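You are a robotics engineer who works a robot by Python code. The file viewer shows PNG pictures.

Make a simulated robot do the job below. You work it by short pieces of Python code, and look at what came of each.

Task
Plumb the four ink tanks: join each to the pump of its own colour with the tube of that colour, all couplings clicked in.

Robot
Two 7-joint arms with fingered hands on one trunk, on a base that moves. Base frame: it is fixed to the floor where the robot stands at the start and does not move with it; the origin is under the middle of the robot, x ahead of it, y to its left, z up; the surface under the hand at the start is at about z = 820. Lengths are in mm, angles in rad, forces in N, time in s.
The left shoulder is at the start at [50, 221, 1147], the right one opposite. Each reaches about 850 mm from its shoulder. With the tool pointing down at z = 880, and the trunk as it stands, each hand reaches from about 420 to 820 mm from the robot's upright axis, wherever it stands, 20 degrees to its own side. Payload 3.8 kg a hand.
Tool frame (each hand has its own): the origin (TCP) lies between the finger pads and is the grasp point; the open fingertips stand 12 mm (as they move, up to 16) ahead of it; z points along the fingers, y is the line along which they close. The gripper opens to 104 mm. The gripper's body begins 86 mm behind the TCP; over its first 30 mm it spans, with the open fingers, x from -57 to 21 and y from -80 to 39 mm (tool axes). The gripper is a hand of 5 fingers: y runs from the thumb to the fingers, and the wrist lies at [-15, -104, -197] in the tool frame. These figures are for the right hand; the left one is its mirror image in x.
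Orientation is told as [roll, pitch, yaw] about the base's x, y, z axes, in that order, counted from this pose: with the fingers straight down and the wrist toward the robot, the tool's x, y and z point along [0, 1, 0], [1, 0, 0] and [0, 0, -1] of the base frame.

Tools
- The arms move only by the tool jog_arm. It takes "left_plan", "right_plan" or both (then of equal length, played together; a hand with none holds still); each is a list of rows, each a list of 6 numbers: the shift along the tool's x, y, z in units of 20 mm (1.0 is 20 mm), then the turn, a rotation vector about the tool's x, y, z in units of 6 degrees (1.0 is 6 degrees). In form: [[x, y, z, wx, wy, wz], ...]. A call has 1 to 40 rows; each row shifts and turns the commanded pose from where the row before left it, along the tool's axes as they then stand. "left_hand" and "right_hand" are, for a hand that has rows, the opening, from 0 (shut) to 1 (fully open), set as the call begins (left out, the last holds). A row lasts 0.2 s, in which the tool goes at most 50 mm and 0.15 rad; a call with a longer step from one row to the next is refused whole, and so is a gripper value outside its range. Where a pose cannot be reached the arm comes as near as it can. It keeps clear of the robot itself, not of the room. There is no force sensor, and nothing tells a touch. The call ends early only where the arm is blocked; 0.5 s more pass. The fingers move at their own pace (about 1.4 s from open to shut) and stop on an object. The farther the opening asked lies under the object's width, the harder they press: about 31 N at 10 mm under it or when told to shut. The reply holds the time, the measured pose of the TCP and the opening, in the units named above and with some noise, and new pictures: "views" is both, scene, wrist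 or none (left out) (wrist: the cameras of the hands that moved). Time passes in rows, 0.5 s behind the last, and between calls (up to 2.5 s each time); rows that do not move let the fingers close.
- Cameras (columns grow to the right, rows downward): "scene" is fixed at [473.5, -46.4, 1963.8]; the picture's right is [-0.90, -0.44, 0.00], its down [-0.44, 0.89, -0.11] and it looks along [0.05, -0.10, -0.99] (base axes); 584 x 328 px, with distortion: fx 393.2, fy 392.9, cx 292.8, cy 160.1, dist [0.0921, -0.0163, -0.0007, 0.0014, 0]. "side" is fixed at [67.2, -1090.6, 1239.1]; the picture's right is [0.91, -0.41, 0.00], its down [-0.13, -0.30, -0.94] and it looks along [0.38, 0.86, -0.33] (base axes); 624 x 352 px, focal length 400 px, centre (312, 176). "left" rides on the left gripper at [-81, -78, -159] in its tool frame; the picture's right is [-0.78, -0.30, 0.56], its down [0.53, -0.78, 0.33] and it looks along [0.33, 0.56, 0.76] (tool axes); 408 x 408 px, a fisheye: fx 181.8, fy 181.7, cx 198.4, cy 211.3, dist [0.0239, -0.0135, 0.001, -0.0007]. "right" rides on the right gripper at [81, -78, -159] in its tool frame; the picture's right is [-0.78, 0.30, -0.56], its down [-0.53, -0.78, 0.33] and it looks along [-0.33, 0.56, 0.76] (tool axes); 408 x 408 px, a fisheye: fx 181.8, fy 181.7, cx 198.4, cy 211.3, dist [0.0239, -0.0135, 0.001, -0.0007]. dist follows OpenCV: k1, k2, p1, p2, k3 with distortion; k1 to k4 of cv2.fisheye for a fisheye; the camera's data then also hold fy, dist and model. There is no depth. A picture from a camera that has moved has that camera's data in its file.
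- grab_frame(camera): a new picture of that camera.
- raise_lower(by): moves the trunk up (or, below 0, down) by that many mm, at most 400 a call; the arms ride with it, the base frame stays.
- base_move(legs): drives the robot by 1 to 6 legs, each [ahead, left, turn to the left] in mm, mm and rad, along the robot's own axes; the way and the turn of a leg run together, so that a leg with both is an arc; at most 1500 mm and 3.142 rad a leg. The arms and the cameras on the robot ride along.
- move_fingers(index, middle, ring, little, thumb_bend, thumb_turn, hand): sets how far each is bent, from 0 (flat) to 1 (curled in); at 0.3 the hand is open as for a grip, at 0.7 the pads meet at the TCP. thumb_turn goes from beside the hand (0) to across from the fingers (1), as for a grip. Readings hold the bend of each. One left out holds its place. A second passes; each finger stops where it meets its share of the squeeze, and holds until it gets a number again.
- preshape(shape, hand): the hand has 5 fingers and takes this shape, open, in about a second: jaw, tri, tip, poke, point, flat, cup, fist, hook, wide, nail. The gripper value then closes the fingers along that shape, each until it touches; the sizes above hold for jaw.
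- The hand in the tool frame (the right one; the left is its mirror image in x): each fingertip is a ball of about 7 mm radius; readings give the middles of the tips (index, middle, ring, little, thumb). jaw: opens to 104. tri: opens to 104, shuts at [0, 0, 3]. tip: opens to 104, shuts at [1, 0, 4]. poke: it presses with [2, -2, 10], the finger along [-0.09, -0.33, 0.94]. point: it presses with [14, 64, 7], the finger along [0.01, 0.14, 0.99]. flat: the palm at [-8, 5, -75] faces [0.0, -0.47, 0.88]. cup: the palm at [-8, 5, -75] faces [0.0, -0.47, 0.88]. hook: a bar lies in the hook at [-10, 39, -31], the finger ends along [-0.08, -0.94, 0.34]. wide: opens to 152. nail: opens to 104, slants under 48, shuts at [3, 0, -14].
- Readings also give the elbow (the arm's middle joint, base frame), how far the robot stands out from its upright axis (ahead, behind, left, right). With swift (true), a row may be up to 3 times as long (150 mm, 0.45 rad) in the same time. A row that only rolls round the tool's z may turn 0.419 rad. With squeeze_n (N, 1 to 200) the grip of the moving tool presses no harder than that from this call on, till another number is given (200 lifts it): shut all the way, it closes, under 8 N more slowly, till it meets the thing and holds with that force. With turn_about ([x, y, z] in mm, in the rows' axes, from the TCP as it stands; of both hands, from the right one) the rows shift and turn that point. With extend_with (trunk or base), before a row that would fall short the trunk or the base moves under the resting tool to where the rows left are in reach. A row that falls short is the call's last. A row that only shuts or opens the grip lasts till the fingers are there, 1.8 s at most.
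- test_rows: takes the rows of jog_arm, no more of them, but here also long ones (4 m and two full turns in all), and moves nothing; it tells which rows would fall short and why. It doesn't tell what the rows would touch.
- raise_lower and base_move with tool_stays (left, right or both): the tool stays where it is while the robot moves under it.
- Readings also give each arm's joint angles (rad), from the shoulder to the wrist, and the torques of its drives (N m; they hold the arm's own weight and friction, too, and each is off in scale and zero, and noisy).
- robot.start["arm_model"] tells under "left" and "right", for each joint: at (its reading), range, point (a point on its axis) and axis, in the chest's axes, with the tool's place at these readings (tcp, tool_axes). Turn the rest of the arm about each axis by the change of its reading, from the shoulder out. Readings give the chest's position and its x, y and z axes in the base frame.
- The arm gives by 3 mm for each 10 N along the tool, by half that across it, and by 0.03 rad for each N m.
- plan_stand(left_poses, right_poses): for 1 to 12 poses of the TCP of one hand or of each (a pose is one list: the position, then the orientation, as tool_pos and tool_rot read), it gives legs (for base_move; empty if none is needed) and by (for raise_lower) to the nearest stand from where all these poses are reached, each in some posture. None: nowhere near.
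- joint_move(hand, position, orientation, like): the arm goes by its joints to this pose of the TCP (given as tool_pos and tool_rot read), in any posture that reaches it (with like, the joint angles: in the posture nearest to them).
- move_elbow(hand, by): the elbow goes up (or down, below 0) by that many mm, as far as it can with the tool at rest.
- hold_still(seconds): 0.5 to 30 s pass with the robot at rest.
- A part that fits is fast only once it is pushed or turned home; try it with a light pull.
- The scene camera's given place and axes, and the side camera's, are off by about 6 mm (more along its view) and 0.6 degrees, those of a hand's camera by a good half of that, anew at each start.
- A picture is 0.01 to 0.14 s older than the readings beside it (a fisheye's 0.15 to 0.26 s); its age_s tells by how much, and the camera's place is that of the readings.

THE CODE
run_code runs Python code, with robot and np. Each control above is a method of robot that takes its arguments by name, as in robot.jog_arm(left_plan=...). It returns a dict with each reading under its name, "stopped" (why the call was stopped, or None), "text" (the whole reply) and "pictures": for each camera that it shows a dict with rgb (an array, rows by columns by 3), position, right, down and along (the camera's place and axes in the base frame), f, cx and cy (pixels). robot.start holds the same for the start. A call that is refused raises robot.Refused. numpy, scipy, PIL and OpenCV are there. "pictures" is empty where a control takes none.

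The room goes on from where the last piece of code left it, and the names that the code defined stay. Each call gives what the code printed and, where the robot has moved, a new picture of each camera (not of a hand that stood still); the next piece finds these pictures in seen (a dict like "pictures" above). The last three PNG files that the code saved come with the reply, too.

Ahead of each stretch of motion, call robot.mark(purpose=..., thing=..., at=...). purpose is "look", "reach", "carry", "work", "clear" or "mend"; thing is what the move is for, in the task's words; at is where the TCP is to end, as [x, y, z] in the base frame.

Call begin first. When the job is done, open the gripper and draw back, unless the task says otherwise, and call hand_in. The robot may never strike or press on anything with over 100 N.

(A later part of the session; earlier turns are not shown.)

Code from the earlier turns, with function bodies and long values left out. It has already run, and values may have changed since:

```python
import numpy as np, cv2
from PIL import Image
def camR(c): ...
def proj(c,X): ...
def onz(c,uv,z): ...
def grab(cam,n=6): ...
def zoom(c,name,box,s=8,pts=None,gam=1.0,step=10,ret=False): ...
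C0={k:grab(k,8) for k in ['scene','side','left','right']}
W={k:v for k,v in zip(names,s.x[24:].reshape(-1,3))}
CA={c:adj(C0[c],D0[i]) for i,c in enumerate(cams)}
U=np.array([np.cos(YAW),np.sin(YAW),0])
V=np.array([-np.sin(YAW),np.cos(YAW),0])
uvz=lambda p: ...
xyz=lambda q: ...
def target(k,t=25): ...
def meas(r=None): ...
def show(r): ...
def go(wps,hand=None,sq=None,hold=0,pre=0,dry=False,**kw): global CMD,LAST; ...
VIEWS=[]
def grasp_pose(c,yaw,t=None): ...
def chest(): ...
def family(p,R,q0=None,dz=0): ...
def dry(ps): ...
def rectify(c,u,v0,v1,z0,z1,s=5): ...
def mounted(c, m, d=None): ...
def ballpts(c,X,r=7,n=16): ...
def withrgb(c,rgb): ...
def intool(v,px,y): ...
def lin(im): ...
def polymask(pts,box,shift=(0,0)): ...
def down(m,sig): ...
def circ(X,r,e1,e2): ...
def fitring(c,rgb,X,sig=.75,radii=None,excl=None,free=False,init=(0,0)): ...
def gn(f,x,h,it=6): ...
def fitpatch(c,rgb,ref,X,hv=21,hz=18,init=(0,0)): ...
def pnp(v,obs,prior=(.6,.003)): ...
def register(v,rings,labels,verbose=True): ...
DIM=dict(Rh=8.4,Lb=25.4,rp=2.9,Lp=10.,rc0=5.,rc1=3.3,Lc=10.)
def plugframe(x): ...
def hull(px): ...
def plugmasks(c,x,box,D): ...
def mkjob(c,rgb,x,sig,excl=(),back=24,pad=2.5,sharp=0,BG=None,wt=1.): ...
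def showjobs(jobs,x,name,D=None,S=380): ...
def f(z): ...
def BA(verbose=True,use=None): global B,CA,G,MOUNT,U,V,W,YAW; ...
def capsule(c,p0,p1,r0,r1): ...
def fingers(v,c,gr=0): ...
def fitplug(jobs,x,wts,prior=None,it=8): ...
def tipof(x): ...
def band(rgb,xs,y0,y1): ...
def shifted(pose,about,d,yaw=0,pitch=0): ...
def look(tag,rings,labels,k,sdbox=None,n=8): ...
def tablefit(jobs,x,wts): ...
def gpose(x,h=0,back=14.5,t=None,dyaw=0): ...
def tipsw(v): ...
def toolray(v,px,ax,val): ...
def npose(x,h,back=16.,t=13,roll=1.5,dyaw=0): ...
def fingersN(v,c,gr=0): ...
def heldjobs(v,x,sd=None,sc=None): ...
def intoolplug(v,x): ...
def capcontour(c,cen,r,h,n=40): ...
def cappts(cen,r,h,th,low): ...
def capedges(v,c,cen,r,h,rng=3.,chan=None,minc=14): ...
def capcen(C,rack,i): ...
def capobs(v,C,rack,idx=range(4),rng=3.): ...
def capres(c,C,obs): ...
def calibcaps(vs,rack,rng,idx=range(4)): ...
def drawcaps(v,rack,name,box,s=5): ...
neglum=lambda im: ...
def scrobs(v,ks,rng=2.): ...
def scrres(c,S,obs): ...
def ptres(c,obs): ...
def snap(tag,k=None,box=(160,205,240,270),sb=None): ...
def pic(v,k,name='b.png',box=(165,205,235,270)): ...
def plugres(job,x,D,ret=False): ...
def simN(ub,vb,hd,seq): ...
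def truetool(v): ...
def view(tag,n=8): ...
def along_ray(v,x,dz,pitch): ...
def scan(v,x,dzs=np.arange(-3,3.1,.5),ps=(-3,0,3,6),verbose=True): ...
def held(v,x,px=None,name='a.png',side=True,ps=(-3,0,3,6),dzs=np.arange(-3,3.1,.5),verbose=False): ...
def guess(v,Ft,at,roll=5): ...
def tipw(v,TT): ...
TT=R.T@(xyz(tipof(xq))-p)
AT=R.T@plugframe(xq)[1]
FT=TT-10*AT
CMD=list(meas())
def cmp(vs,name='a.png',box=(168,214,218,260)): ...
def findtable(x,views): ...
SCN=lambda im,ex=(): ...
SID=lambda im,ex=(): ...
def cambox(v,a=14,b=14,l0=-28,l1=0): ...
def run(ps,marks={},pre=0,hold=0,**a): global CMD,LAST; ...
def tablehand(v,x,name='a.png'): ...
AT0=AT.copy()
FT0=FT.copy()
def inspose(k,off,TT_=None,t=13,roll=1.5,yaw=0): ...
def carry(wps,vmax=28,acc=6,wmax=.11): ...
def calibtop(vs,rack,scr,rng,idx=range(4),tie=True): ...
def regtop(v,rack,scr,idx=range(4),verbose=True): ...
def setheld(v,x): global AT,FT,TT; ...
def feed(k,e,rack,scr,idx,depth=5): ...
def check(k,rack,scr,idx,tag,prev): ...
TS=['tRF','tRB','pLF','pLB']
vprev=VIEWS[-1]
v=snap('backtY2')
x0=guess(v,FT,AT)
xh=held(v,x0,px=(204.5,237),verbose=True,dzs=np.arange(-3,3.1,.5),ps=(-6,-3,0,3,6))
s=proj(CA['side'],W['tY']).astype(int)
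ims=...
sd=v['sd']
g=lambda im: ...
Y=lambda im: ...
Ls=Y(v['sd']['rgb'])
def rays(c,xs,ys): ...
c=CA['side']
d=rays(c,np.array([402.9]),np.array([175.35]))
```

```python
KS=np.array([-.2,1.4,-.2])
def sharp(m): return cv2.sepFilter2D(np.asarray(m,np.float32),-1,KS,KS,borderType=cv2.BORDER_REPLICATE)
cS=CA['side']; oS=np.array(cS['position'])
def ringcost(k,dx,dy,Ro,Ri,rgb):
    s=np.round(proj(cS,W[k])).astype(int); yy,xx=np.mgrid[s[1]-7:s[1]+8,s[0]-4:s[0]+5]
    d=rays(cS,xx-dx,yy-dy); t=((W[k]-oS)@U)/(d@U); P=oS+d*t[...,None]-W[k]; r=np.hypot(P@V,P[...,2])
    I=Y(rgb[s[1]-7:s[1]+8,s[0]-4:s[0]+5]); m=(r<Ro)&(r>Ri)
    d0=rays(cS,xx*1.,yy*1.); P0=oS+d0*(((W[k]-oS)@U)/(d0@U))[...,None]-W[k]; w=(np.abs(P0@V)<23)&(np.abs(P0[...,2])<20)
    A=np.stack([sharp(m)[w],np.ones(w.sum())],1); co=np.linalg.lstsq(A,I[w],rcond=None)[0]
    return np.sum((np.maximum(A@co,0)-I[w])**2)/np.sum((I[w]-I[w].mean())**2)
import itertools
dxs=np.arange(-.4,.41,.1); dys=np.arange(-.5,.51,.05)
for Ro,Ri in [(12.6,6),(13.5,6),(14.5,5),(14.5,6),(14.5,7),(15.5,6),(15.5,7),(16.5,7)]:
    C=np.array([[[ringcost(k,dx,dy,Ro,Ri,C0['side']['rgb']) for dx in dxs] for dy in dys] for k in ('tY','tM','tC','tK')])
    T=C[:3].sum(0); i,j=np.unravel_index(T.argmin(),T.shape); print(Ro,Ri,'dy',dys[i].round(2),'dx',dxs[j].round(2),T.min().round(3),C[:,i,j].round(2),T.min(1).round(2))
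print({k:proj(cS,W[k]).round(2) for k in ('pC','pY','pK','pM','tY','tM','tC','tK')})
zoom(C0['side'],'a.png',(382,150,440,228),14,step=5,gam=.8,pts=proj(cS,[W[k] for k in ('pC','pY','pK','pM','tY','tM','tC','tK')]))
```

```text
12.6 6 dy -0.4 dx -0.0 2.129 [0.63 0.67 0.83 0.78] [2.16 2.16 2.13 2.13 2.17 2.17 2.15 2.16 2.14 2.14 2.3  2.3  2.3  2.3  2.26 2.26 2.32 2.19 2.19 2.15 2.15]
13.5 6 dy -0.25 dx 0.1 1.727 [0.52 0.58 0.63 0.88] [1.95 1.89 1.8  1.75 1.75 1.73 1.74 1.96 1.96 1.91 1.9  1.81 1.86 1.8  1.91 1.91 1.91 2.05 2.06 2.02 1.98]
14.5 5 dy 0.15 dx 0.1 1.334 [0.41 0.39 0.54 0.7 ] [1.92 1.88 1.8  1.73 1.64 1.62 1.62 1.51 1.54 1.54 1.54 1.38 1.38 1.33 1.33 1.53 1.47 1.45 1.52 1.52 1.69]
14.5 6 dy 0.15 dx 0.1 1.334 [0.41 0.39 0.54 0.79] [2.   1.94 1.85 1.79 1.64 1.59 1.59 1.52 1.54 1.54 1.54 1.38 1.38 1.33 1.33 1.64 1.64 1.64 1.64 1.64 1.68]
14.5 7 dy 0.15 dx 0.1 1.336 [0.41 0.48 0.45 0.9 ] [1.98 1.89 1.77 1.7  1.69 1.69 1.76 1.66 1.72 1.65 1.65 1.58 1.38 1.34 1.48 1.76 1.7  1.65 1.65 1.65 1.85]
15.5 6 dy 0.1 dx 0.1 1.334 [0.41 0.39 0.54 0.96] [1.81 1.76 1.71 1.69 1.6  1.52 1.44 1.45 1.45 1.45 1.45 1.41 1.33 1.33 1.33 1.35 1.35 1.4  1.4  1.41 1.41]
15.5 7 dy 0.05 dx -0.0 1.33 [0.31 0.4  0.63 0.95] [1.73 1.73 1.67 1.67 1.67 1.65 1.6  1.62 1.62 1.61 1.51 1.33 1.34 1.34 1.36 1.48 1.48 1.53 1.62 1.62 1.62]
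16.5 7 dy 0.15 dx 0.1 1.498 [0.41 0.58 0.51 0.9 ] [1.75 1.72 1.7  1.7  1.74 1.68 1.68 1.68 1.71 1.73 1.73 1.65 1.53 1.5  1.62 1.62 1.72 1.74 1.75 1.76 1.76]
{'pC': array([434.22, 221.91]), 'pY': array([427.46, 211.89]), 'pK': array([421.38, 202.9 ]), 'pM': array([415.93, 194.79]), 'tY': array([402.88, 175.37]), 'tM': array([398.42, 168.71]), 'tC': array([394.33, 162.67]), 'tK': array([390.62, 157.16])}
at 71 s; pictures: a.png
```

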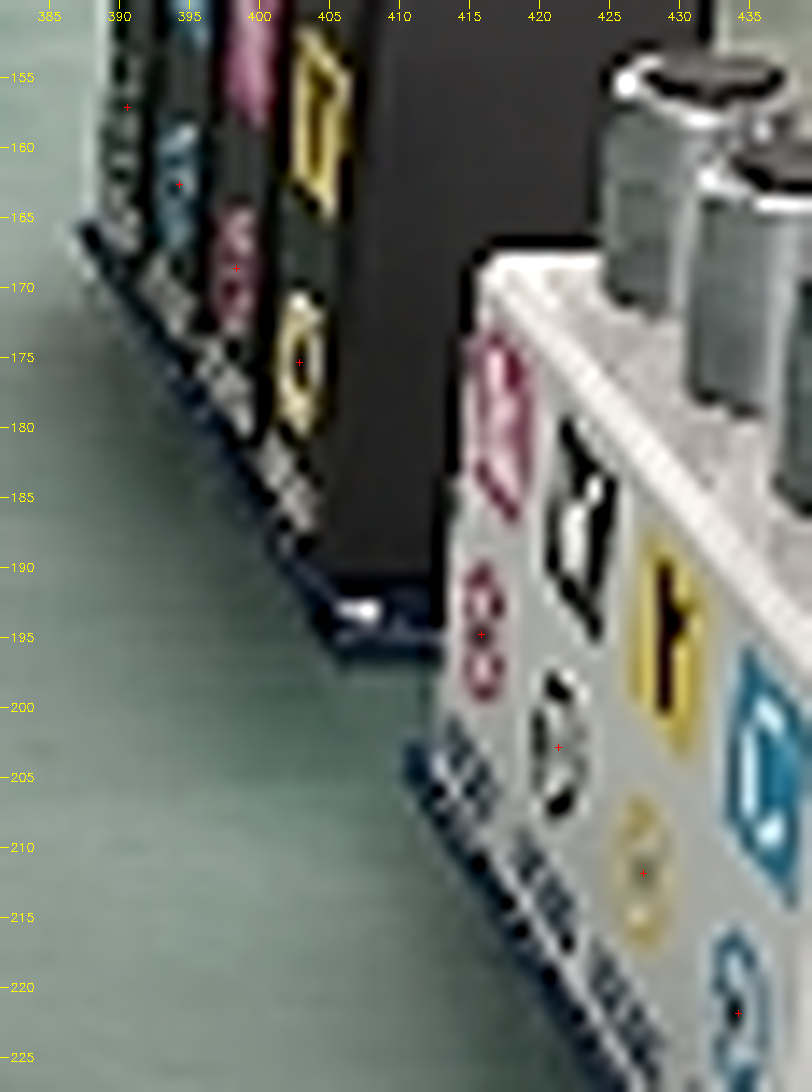

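```python
CS=dict(CA['side']); CS['cy']=CS['cy']+.12; CS['cx']+=.05
def castplug(x,yy,xx):
    """labels: 0 none, 1 top facet, 2 upper side, 3 lower side, 4 end faces, 5 cone, 6 pin top, 7 pin middle, 8 pin bottom"""
    F,a,l,n=plugframe(x); d=rays(CS,xx*1.,yy*1.); M=np.array([a,l,n]); o=M@(oS-F); d=d@M.T
    t0=-(o[1]*d[...,1]+o[2]*d[...,2])/(d[...,1]**2+d[...,2]**2); P=o+d*t0[...,None]
    dn=np.hypot(d[...,1],d[...,2]); h=(P[...,2]*d[...,1]-P[...,1]*d[...,2])/dn
    lab=np.zeros(yy.shape,int); sh=np.zeros(yy.shape)
    # pin
    s=P[...,0]-np.sqrt(np.maximum(0,9-h*h))*d[...,0]/dn; m=(np.abs(h)<3.0)&(s>-1)&(s<10)
    lab[m]=np.where(h>1.15,6,np.where(h>-1.9,7,8))[m]
    # cone
    r=DIM['rc0']+(DIM['rc1']-DIM['rc0'])*(-25.3-P[...,0])/10; m=(P[...,0]<-24)&(P[...,0]>-35.3)&(np.abs(h)<r); lab[m]=5; sh[m]=(h/r)[m]
    # prism
    ang=np.radians(30+60*np.arange(6)); N=np.r_[np.c_[np.zeros(6),np.cos(ang),np.sin(ang)],[[1,0,0],[-1,0,0]]]; D=np.r_[[DIM['Rh']*.866]*6,0,25.3]
    den=d@N.T; t=(D-N@o)/den; tin=np.where(den<0,t,-1e9); tout=np.where(den>0,t,1e9).min(-1); j=tin.argmax(-1); m=tin.max(-1)<tout
    lab[m]=np.array([1,1,2,3,3,3,4,4])[j][m]; sh[m]=0
    return lab,sh
def sidejob(v,x,k=None):
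    F,a,_,_=plugframe(x); p0=proj(CS,F-36*a); p1=proj(CS,F+10*a); yc=int(round((p0[1]+p1[1])/2))
    box=(int(p0[0])-1,yc-7,int(p1[0])+3,yc+8); yy,xx=np.mgrid[box[1]:box[3],box[0]:box[2]]
    f=fingersN(v,CS,0); pm=lambda e,th: down(polymask(e,box),.1)>th
    front=pm(f[0],.15)|pm(f[2],.15); behind=(pm(f[1],.5)|pm(f[3],.5))&~front
    w=~front&(np.abs(yy-(p0[1]+p1[1])/2)<4.6)&(xx>p0[0]+.3)&(xx<p1[0]+.2)
    return dict(box=box,yy=yy,xx=xx,w=w,front=front,behind=behind,I=v['sd']['rgb'][box[1]:box[3],box[0]:box[2]].astype(float),BG=C0['side']['rgb'][box[1]:box[3],box[0]:box[2]].astype(float),xm=(p0[0]+p1[0])/2)
PLV={'Y':125,'M':65,'C':90,'K':22}
def sidecost(j,x,col='Y',ret=False):
    lab,sh=castplug(x,j['yy'],j['xx']); lab[j['front']]=9; lab[(lab==0)&j['behind']]=9; I=Y(j['I']); BG=Y(j['BG']); L=PLV[col]
    bg=(lab==0); raw=cv2.GaussianBlur(BG,(0,0),.45); left=j['xx']<j['xm']; gx=(j['xx']-j['xm'])/7
    T=[(bg*raw*left,1,.4),(bg*raw*~left,.8,.25),(bg*left*1.,0,25),(bg*~left*1.,0,8),(lab==9,38,12),
       (lab==1,1.35*L,.35*L+8),(lab==2,.8*L,.25*L+4),(lab==3,.8*L,.25*L+4),(lab==4,L,.4*L+4),(lab==5,.9*L,.25*L+4),(sh,.3*L,.25*L),(((lab>0)&(lab<4))*gx,-.15*L,.2*L),
       (lab==6,105,22),(lab==7,22,10),(lab==8,40,14)]
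    A=np.stack([sharp(t[0])[j['w']] for t in T],1); pr=np.array([t[1] for t in T],float); sg=np.array([t[2] for t in T],float); y=I[j['w']]; wt=np.ones(len(y))/16
    for it in range(3):
        co=np.linalg.solve((A*wt[:,None]**2).T@A+np.diag(1/sg**2),(A*wt[:,None]**2).T@y+pr/sg**2); r=(np.maximum(A@co,3)-y)/16; wt=1/16/np.sqrt(1+r*r/4)
    if ret:
        o=np.zeros(I.shape); o[j['w']]=np.maximum(A@co,0); return o,lab
    return np.sum(4*np.log(1+r*r/4))+np.sum(((co-pr)/sg)**2)
def scan2(v,x,col='Y',dzs=np.arange(-5,5.1,.33),ps=(-6,-4,-2,0,2,4,6),rolls=(-4,0,4,8),pp=(0,3),zp=None,name='c.png',T=3.,verbose=True):
    j=sidejob(v,x); X=[[along_ray(v,x,dz,p) for dz in dzs] for p in ps]
    C=np.array([[[sidecost(j,np.r_[q[:5],r],col) for r in rolls] for q in row] for row in X]); X=np.array(X)
    E=(C-C.min())/T+(((np.array(ps)-pp[0])/pp[1])**2)[:,None,None]
    tz=np.array([[tipof(q)[2] for q in row] for row in X])
    if zp: E=E+(((tz-zp[0])/zp[1])**2)[...,None]
    w=np.exp(-(E-E.min())/2); w/=w.sum(); w2=w.sum(2); xm=(X*w2[...,None]).sum((0,1)); xm[5]=(w.sum((0,1))*rolls).sum()
    sd_=np.sqrt((w2*(tz-(w2*tz).sum())**2).sum()); i=np.unravel_index(E.argmin(),E.shape); xb=np.r_[X[i[0],i[1]][:5],rolls[i[2]]]
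    if verbose: print(v['tag'],'mean',xm.round(1),'tip',tipof(xm).round(2),'sd z',sd_.round(2),'best tip',tipof(xb).round(1),'pitch',xb[4],'cost',C.min().round(0),'/',j['w'].sum(),'row',proj(CS,xyz(tipof(xm)))[1].round(2))
    o,lab=sidecost(j,xb,col,True); f=lambda im:cv2.resize(np.clip(im*1.2,0,255).astype(np.uint8),None,fx=20,fy=20,interpolation=cv2.INTER_NEAREST)
    im=np.hstack([f(j['I']),f(np.dstack([Y(j['I'])*j['w']]*3)),f(np.dstack([o]*3))])
    if name: Image.fromarray(im).save(name)
    return xm,im
VW=lambda t:[w for w in VIEWS if w['tag']==t][-1]
def handfit(v,x,px=None):
    if px is not None: x=np.r_[uvz(onz(v['cam'],px,x[2])),x[3:]]
    for it in range(2): jobs=heldjobs(v,x); x=fitplug(jobs[:1],x,[1/15],prior=[20,20,.01,20,.01,8],it=5)
    return x
import time; t0=time.time(); ims=[]
for t,px in [('neartY',None),('fedtY',(205,236.5)),('fedtY2',(204.5,237)),('backtY2',(204.5,237)),('nearpYc',None)]:
    w=VW(t); x=handfit(w,guess(w,FT,AT) if t!='nearpYc' else guess(w,FT0,AT0),px); xm,im=scan2(w,x,name=None); ims.append(im); print('   in tool',[q.round(2) for q in intoolplug(w,xm)])
wd=max(i.shape[1] for i in ims); Image.fromarray(np.vstack([np.pad(i,((0,4),(0,wd-i.shape[1]),(0,0))) for i in ims])).save('a.png'); print(time.time()-t0)
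```

```text
neartY mean [746.6 113.  867.8  -0.6   3.    0.1] tip [756.54 112.9  868.29] sd z 0.68 best tip [756.6 112.6 868.8] pitch 4.0 cost 89.0 / 90 row 175.51
   in tool [array([-20.03,  -0.99,  -5.84]), array([-0.98,  0.08,  0.17])]
fedtY mean [759.3 111.2 869.9   0.6  -1.2   1.7] tip [769.31 111.3  869.71] sd z 0.75 best tip [769.3 111.3 869.6] pitch -2.0 cost 75.0 / 77 row 175.25
   in tool [array([-15.24,  -3.21,  -8.28]), array([-0.96,  0.1 ,  0.25])]
fedtY2 mean [758.8 110.5 870.8   0.8   1.5   2.6] tip [768.78 110.61 871.04] sd z 0.8 best tip [768.6 110.5 871.2] pitch 6.0 cost 91.0 / 92 row 174.88
   in tool [array([-14.33,  -4.1 ,  -9.54]), array([-0.97,  0.1 ,  0.2 ])]
backtY2 mean [754.  110.6 867.2   2.3   0.9   3.5] tip [764.04 111.03 867.38] sd z 2.75 best tip [763.7 112.  865.5] pitch 0.0 cost 68.0 / 69 row 176.04
   in tool [array([-15.34,  -3.45,  -7.11]), array([-0.98,  0.04,  0.21])]
nearpYc mean [ 760.8 -139.9  867.9   -1.6    0.3    1.9] tip [ 770.76 -140.15  867.93] sd z 0.78 best tip [ 770.8 -140.2  867.9] pitch 0.0 cost 101.0 / 89 row 212.0
   in tool [array([-20.71,  -1.26,  -5.16]), array([-0.98,  0.02,  0.22])]
35.973302125930786
at 71 s; pictures: a.png
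```

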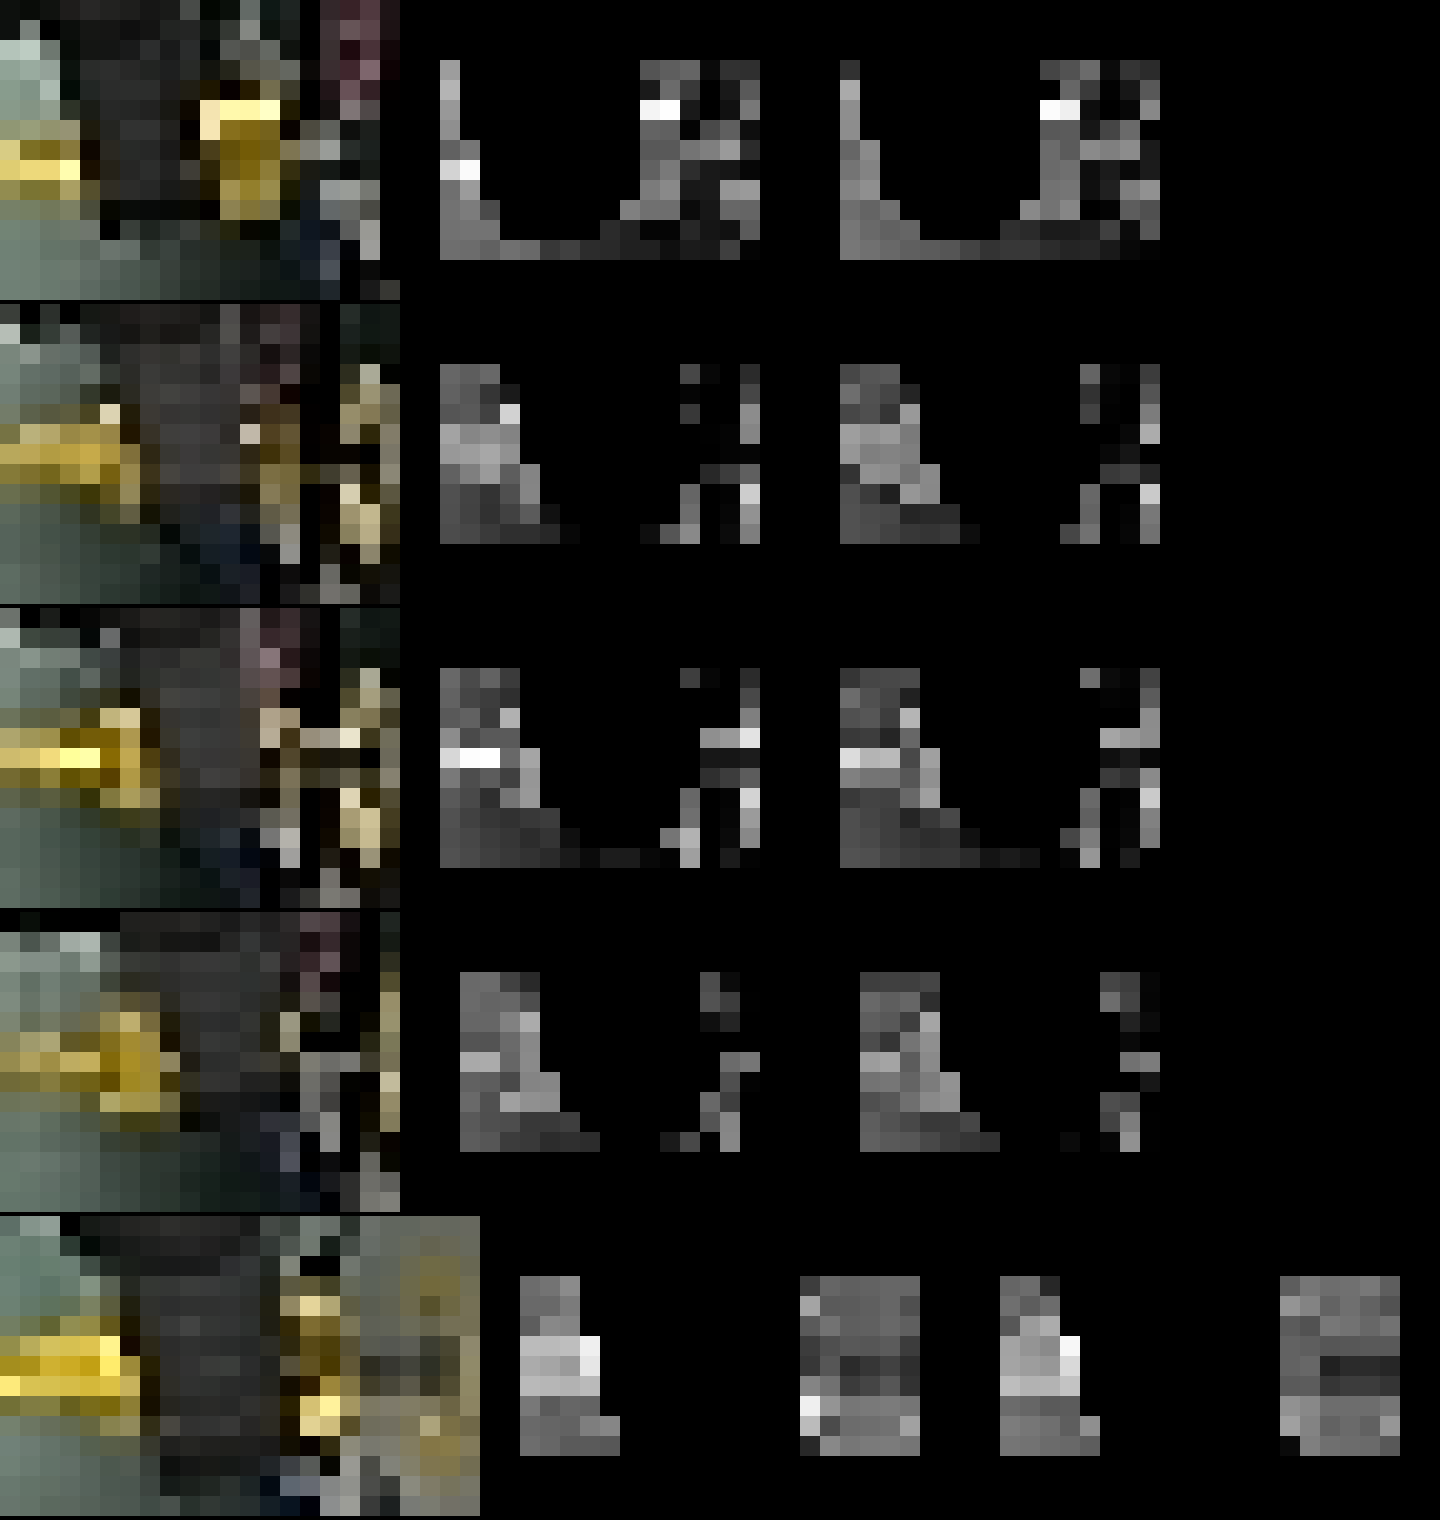

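```python
v=VW('backtY2'); x=handfit(v,guess(v,FT,AT),(204.5,237)); xh,im=scan2(v,x,zp=(865.5,2.5)); setheld(v,xh)
e=uvz(W['tY'])-tipw(v,TT); print(e)
P=(CMD[0]+xyz(e+[-2.5,0,0]),CMD[1])
robot.mark(purpose='carry',thing='yellow tube coupling to the yellow tank',at=P[0].tolist())
go([(CMD[0]+xyz([1,e[1],e[2]*.9]),CMD[1]),P],vmax=3.5,acc=3,hold=2)
v=snap('near2tY'); v['sd']=grab('side',6); regtop(v,'t',TS,idx=range(3)); print('tip-socket',(tipw(v,TT)-uvz(W['tY'])).round(2))
x=handfit(v,guess(v,FT,AT)); xh2,im=scan2(v,x,dzs=np.arange(-3,3.1,.33),zp=(tipw(v,TT)[2],1.5)); print((tipof(xh2)-uvz(W['tY'])).round(2)); cmp([VW('backtY2'),v],'b.png')
```

```text
backtY2 mean [753.7 111.5 865.6   2.4   0.6   4.3] tip [763.69 111.9  865.65] sd z 1.67 best tip [763.7 112.  865.5] pitch 0.0 cost 68.0 / 69 row 176.51
TT [-24.36  -2.23  -3.35] AT [-0.975  0.042  0.218]
[7.    0.782 2.844]
t 72.3 stop None | uvz [745.5 114.2 860. ] meas-cmd [-0.3  0.1 -1.7] [-0.07 -0.18  0.05] gap 5.0 idx [-4.0, 8.9, -13.2] thb [-3.5, -14.4, -13.7]
   q [1.374, 1.136, -1.4, 1.386, 0.78, -1.614, 2.232] tq [12.1, 3.61, 5.28, -1.21, -0.75, -0.25, 0.33] elbow [ 396.  145. 1101.] chest [-27.5, -264.5, 1152.2]
(array([746.5, 122.2, 874. ]), array([745.9,  98.9, 873.8])) [0.75, 1.0, 1.0, 1.0, 0.5, 1.0]
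near2tY caps 101 0.2 screws 102 0.3 dv [-0.86  1.69 -0.81] [-0.07 -0.01  0.02] true-cmd [-1.06  1.03 -2.52]
tip-socket [-3.02  0.01 -0.6 ]
near2tY mean [756.6 111.6 868.7   1.7   0.8   2.4] tip [766.64 111.93 868.82] sd z 1.17 best tip [766.7 111.6 869.4] pitch 2.0 cost 60.0 / 84 row 175.47
[-4.04 -0.76  0.32]
at 72 s; pictures: scene, left, side, c.png, b.png
```

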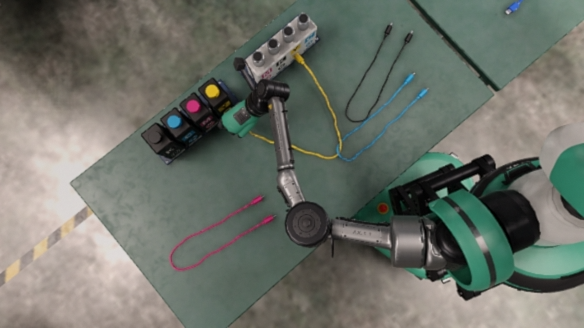

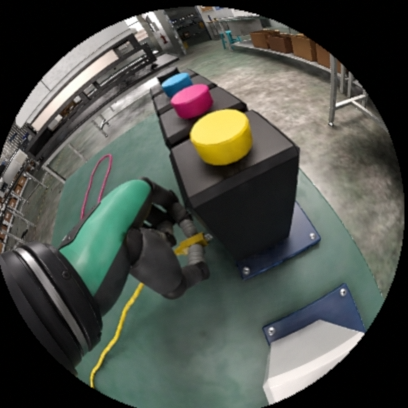

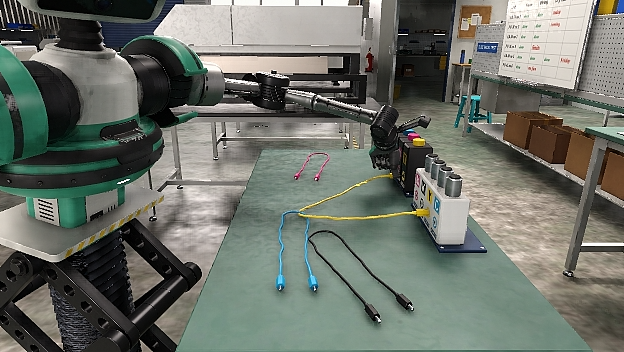

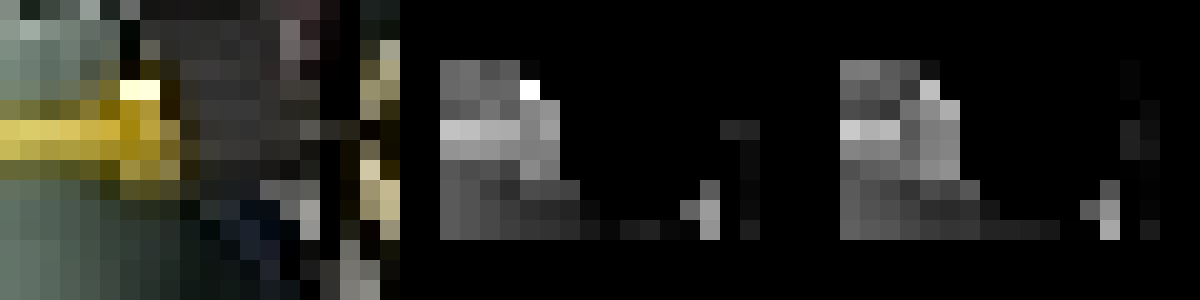

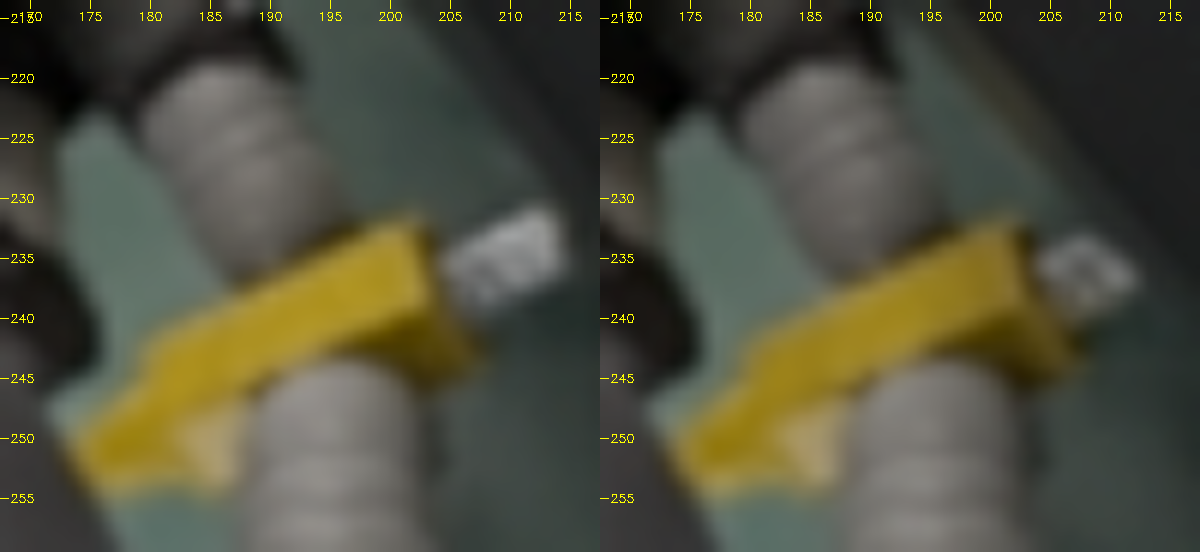

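```python
v=snap('near2tYb'); v['sd']=grab('side',8); regtop(v,'t',TS,idx=range(3)); print('tip-socket',(tipw(v,TT)-uvz(W['tY'])).round(2))
def table(v,k,dx=(-18,3),ch=None):
    s=proj(CS,W[k]); x0=int(s[0]); y0=int(round(s[1])); I=Y(v['sd']['rgb']) if ch is None else v['sd']['rgb'][...,ch]; print('socket px',s.round(2)); print('   ',np.arange(x0+dx[0],x0+dx[1]))
    for y in range(y0-5,y0+5): print(y,np.array2string(I[y,x0+dx[0]:x0+dx[1]].round().astype(int),formatter={'int':lambda q:'%3d'%q}))
table(v,'tY',ch=0)
zoom(v,'a.png',(172,218,226,258),24,step=5,gam=.7,pts=proj(v['cam'],[W['tY']-s*U+q*np.array(np.cross(U,(W['tY']-v['cam']['position'])/np.linalg.norm(W['tY']-v['cam']['position']))) for s in (0,3,6,9,13) for q in (-3,0,3)]))
w=VW('backtY2'); p,R=truetool(w); p2,R2=truetool(v); Wv=p+R@R2.T@(W['tY']-p2); Uv=R@R2.T@U
zoom(w,'b.png',(172,218,226,258),24,step=5,gam=1,pts=proj(w['cam'],[Wv-s*Uv+q*np.array(np.cross(Uv,(Wv-w['cam']['position'])/np.linalg.norm(Wv-w['cam']['position']))) for s in (0,3,6,9,13) for q in (-3,0,3)]))
```

```text
(array([746.5, 122.2, 874. ]), array([745.9,  98.9, 873.8])) [0.75, 1.0, 1.0, 1.0, 0.5, 1.0]
near2tYb caps 101 0.2 screws 101 0.3 dv [-0.86  1.71 -0.81] [-0.07 -0.    0.02] true-cmd [-1.06  1.04 -2.51]
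tip-socket [-3.02  0.02 -0.6 ]
socket px [402.93 175.49]
    [384 385 386 387 388 389 390 391 392 393 394 395 396 397 398 399 400 401 402 403 404]
170 [116 133 106  95  81  72   3  41  38  39  37  42  35  36  92  34   9   0  18  11  12]
171 [105  93  81  90  72  78   1  80  37  39  39  36  41  34  88  64   6   0  39 134   4]
172 [ 97  91  78  85  63  77  11  44  33  49  49  46  41  38  62  17   2   0  68 140  77]
173 [ 99  94  83  88  88  97 255 255  31  40  40  40  37  42  54  51   1   0 126 114  29]
174 [104  92  77  86 111  99 138 145  31  46  48  48  47  41  33  33   0   0 113  41  92]
175 [179 184 181 180 169 169 136 157 117  36  42  44  42  45  48  74  37  32   8  15  72]
176 [165 153 139 144 142 134 129 128  92  53  52  47  46  34  38  18   0  14  87  15  93]
177 [ 85  82  75  68  74  67 130 113 113  31  32  27  25  22  14  25   0  15 174  35  61]
178 [ 82  78  70  63  49  38  68  67  60  35  23  21  22  77  73  77   0  10 133 163  59]
179 [ 80  74  68  61  53  45  37  34  30   7  34  29   6   7  82 131   0  13 119 159  52]
at 72 s; pictures: a.png, b.png
```

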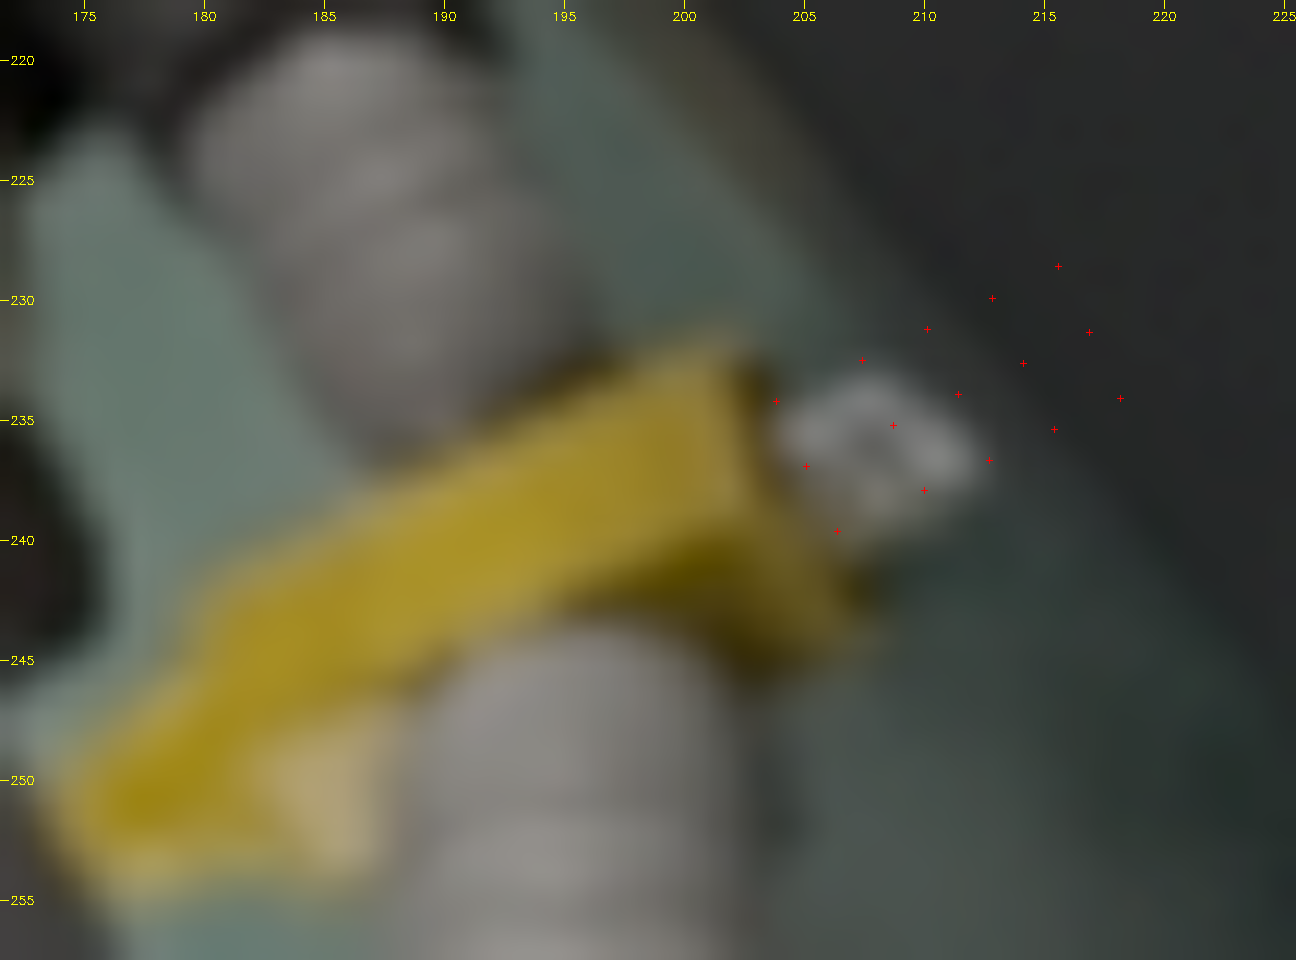

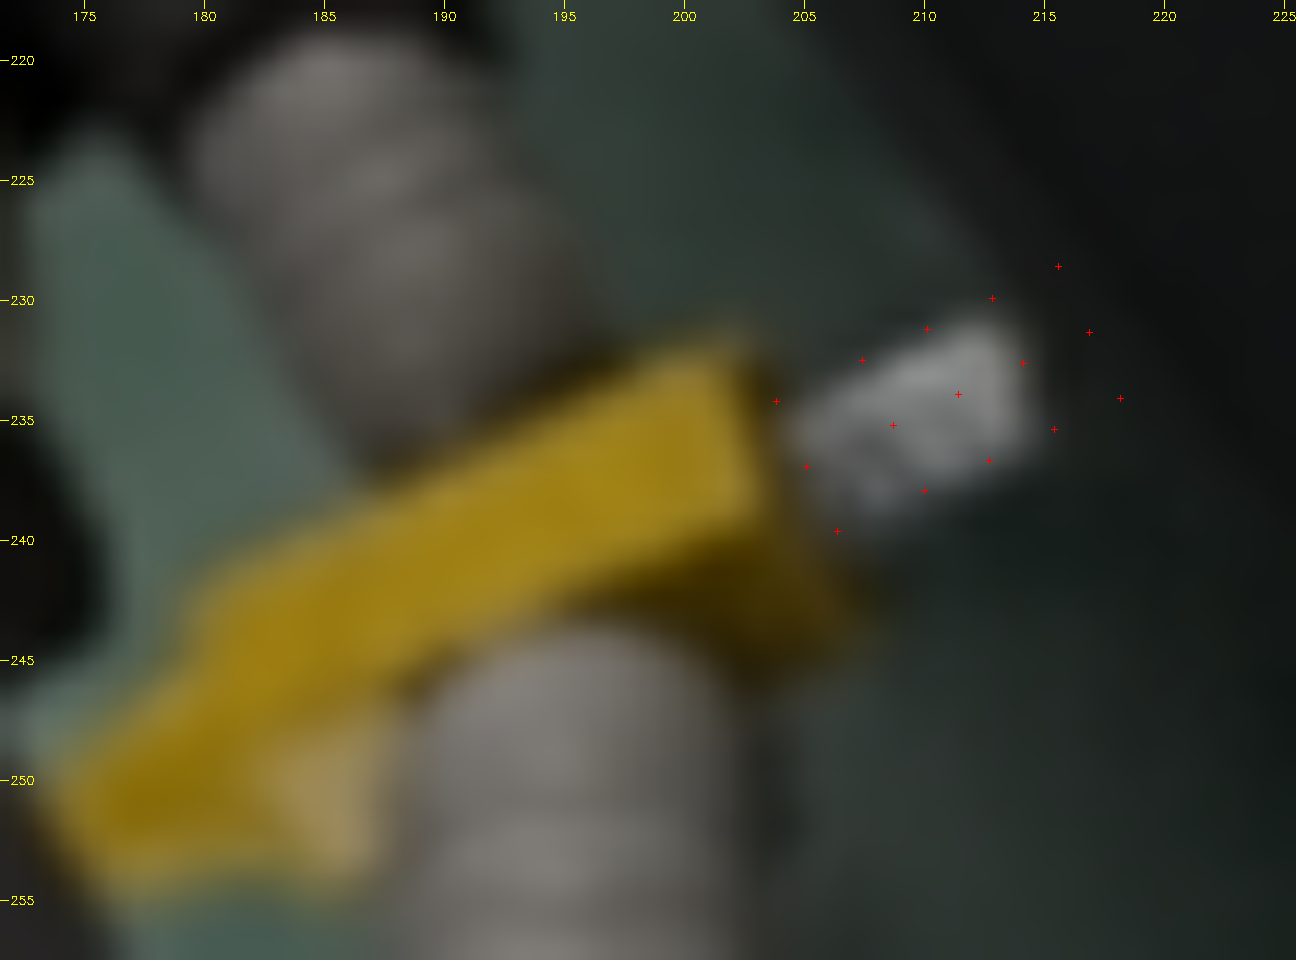

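```python
P1=(CMD[0]+xyz([.7,1.05,-.35]),CMD[1]); P2=(CMD[0]+xyz([6.5,1.05,-.55]),CMD[1])
robot.mark(purpose='work',thing='yellow tube coupling into the yellow tank',at=P2[0].tolist())
go([P1,P2],vmax=2.0,acc=2,hold=2)
v=check('tY','t',TS,range(3),'fed2tY',[VW('near2tYb')]); table(v,'tY',ch=0)
```

```text
t 73.9 stop None | uvz [752.4 115.2 857.9] meas-cmd [ 0.1  0.1 -3.2] [-0.07 -0.06  0.17] gap 5.4 idx [-4.0, 8.9, -13.2] thb [-2.9, -12.9, -14.5]
   q [1.375, 1.117, -1.398, 1.347, 0.777, -1.606, 2.217] tq [14.08, 2.71, 6.92, -1.23, -1.14, 0.23, 0.36] elbow [ 397.  141. 1101.] chest [-27.5, -264.1, 1152.2]
(array([752.9, 123.5, 872.7]), array([751.6, 101.7, 873.1])) [0.74, 1.0, 1.0, 1.0, 0.5, 1.0]
fed2tY caps 100 0.22 screws 106 0.28 dv [-1.58  1.76 -0.36] [-0.05  0.04 -0.  ] true-cmd [-1.91  1.41 -2.85]
tip-socket (if no slip) [ 2.65  1.46 -1.52]
socket px [402.93 175.49]
    [384 385 386 387 388 389 390 391 392 393 394 395 396 397 398 399 400 401 402 403 404]
170 [115 112 110 127  83  58  15  25  31  36  33  27  32  40  39  47   0   0  13   7  11]
171 [ 79  87  78  55  50  71  49  11  14  35  40  39  40  39  37  55   0   0  24  93   3]
172 [ 80  76  63  56  51  44  43  13  66  20  43  49  57  45  40  43   8   0  40  88  61]
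173 [ 99  88  86  76  72  59  38 172 175 100  32  36  39  40  36  42  86   0  80  65  33]
174 [ 86  78  78  78  69  82  79 110 111  89  36  48  55  48  45  38  39   8  66  28  53]
175 [147 152 159 153 159 179 182 124 115 121  32  39  43  45  40  42  38  39  29  14  55]
176 [ 81  61  64  62  67  86 108 108 113 112  56  52  33  48  41  45  70   0   2   0 107]
177 [ 70  68  62  52  48  45  24 115 119 121  68  37  22  32  28  26  32  12 191  39  66]
178 [ 71  71  65  55  54  36  28  26  40  33  50  22  24  19  16  46  20   6 133 168  57]
179 [ 76  72  68  62  58  45  40  40  36  33  27  21   9  14 111 130   0  11 118 162  52]
at 74 s; pictures: scene, left, side, b.png, a.png
```

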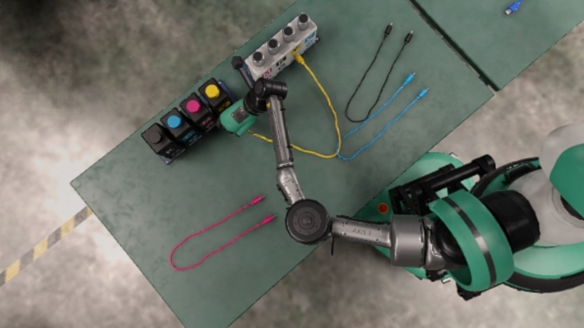

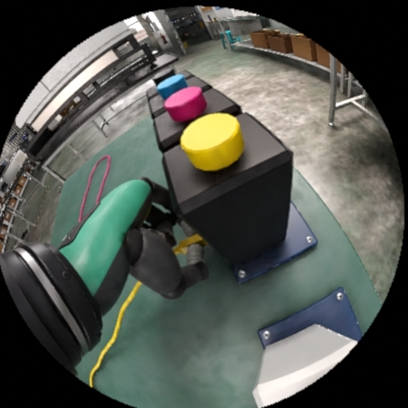

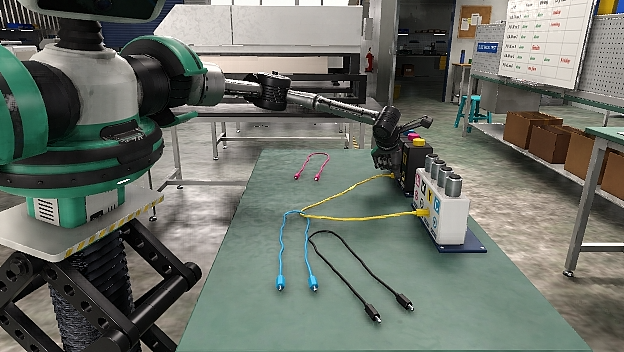

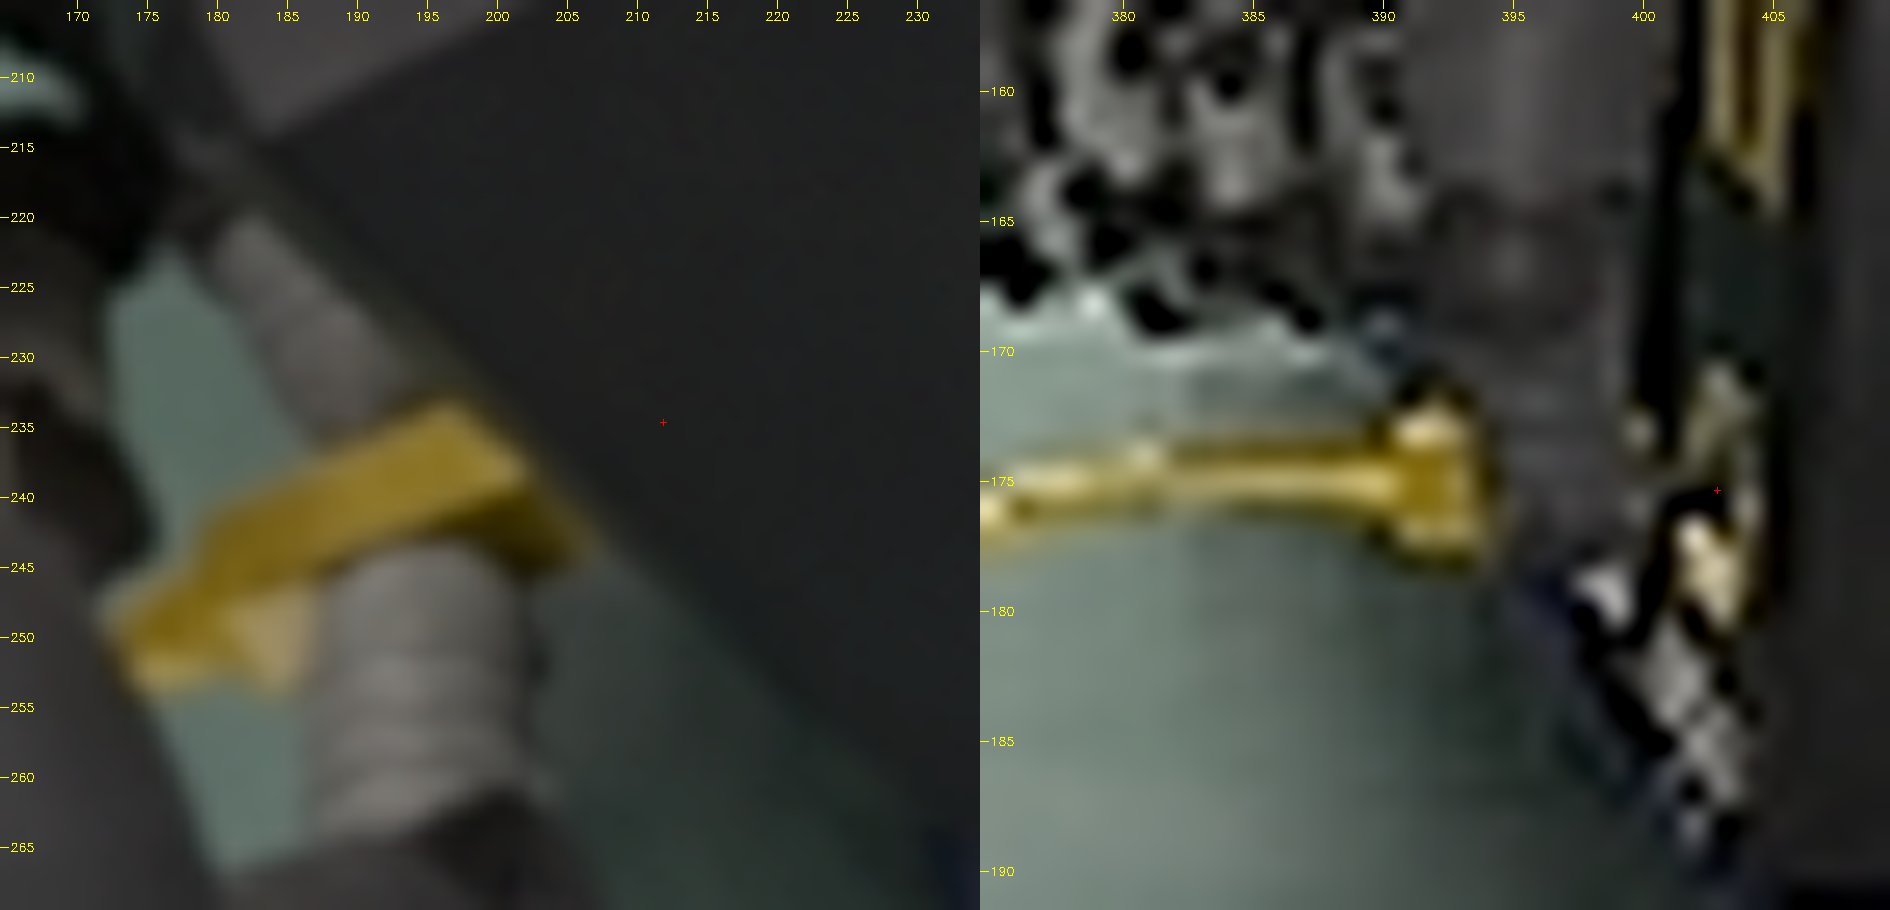

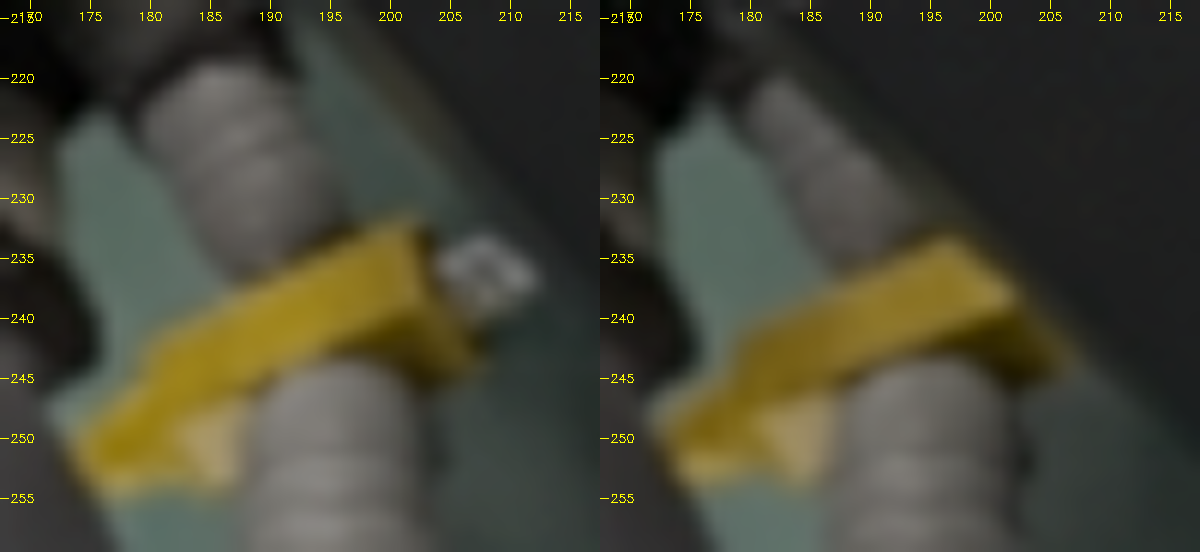

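```python
P2=(CMD[0]+xyz([8,-.2,.2]),CMD[1])
robot.mark(purpose='work',thing='yellow tube coupling into the yellow tank',at=P2[0].tolist())
go([P2],vmax=2.5,acc=2.5,hold=1,pre=1,hand=0.0,sq=22)
v=check('tY','t',TS,range(3),'in3tY',[VW('fed2tY')]); table(v,'tY',ch=0)
```

```text
t 75.3 stop None | uvz [756.5 115.5 859.9] meas-cmd [-3.8  0.6 -1.4] [ 0.05 -0.06  0.06] gap 4.4 idx [-3.9, 9.2, -12.9] thb [-0.5, -12.8, -13.9]
   q [1.381, 1.096, -1.395, 1.312, 0.773, -1.6, 2.199] tq [17.24, 2.08, 8.75, -1.41, -2.45, 1.71, 0.68] elbow [ 401.  138. 1101.] chest [-28.9, -263.8, 1152.6]
(array([756.9, 124.1, 873.8]), array([753.4, 102.1, 873.4])) [0.75, 1.0, 1.0, 1.0, 0.5, 1.0]
in3tY caps 97 0.25 screws 105 0.35 dv [-1.26  1.56 -0.97] [-0.09  0.04 -0.01] true-cmd [-5.57  1.61 -2.29]
tip-socket (if no slip) [ 7.    1.43 -0.8 ]
socket px [402.93 175.49]
    [384 385 386 387 388 389 390 391 392 393 394 395 396 397 398 399 400 401 402 403 404]
170 [133 111  96  98 110  56  10   2  84  12  43  37  38  35  41  34  37  12  10   7   9]
171 [106 106 100 104  56  75  45   9  28   7  22  29  36  38  35  34  33  28  15  69   3]
172 [ 94  94  84  74  54  45  47  27  72 200 209  25  40  45  39  36  36   0  29  73  42]
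173 [143 145 136 137 144 129  66  19  74 128 120  18  35  37  35  27  39   2  66  49  80]
174 [102 114 120 135 147 150 174 181 171 126 127  21  41  45  44  40  32  37  57  22  60]
175 [ 91  98  83  73  82 100 188 182 182 111 128  35  32  38  39  35  38  30  36  16  63]
176 [ 81  74  71  64  52  49  32  62 208 118 121  71  55  46  42  38  34  27  47   0  98]
177 [ 76  72  67  62  56  41  34  25  64 104 106  85  28  28  22  21  25  14 159  26  75]
178 [ 75  73  66  61  57  43  38  39  20  20   7   2  20  18  20  40  16  14 115 151  51]
179 [ 75  72  67  62  59  47  40  39  26  28  30  13  18  16  99 132   0  10 111 155  51]
at 75 s; pictures: scene, left, side, b.png, a.png
```

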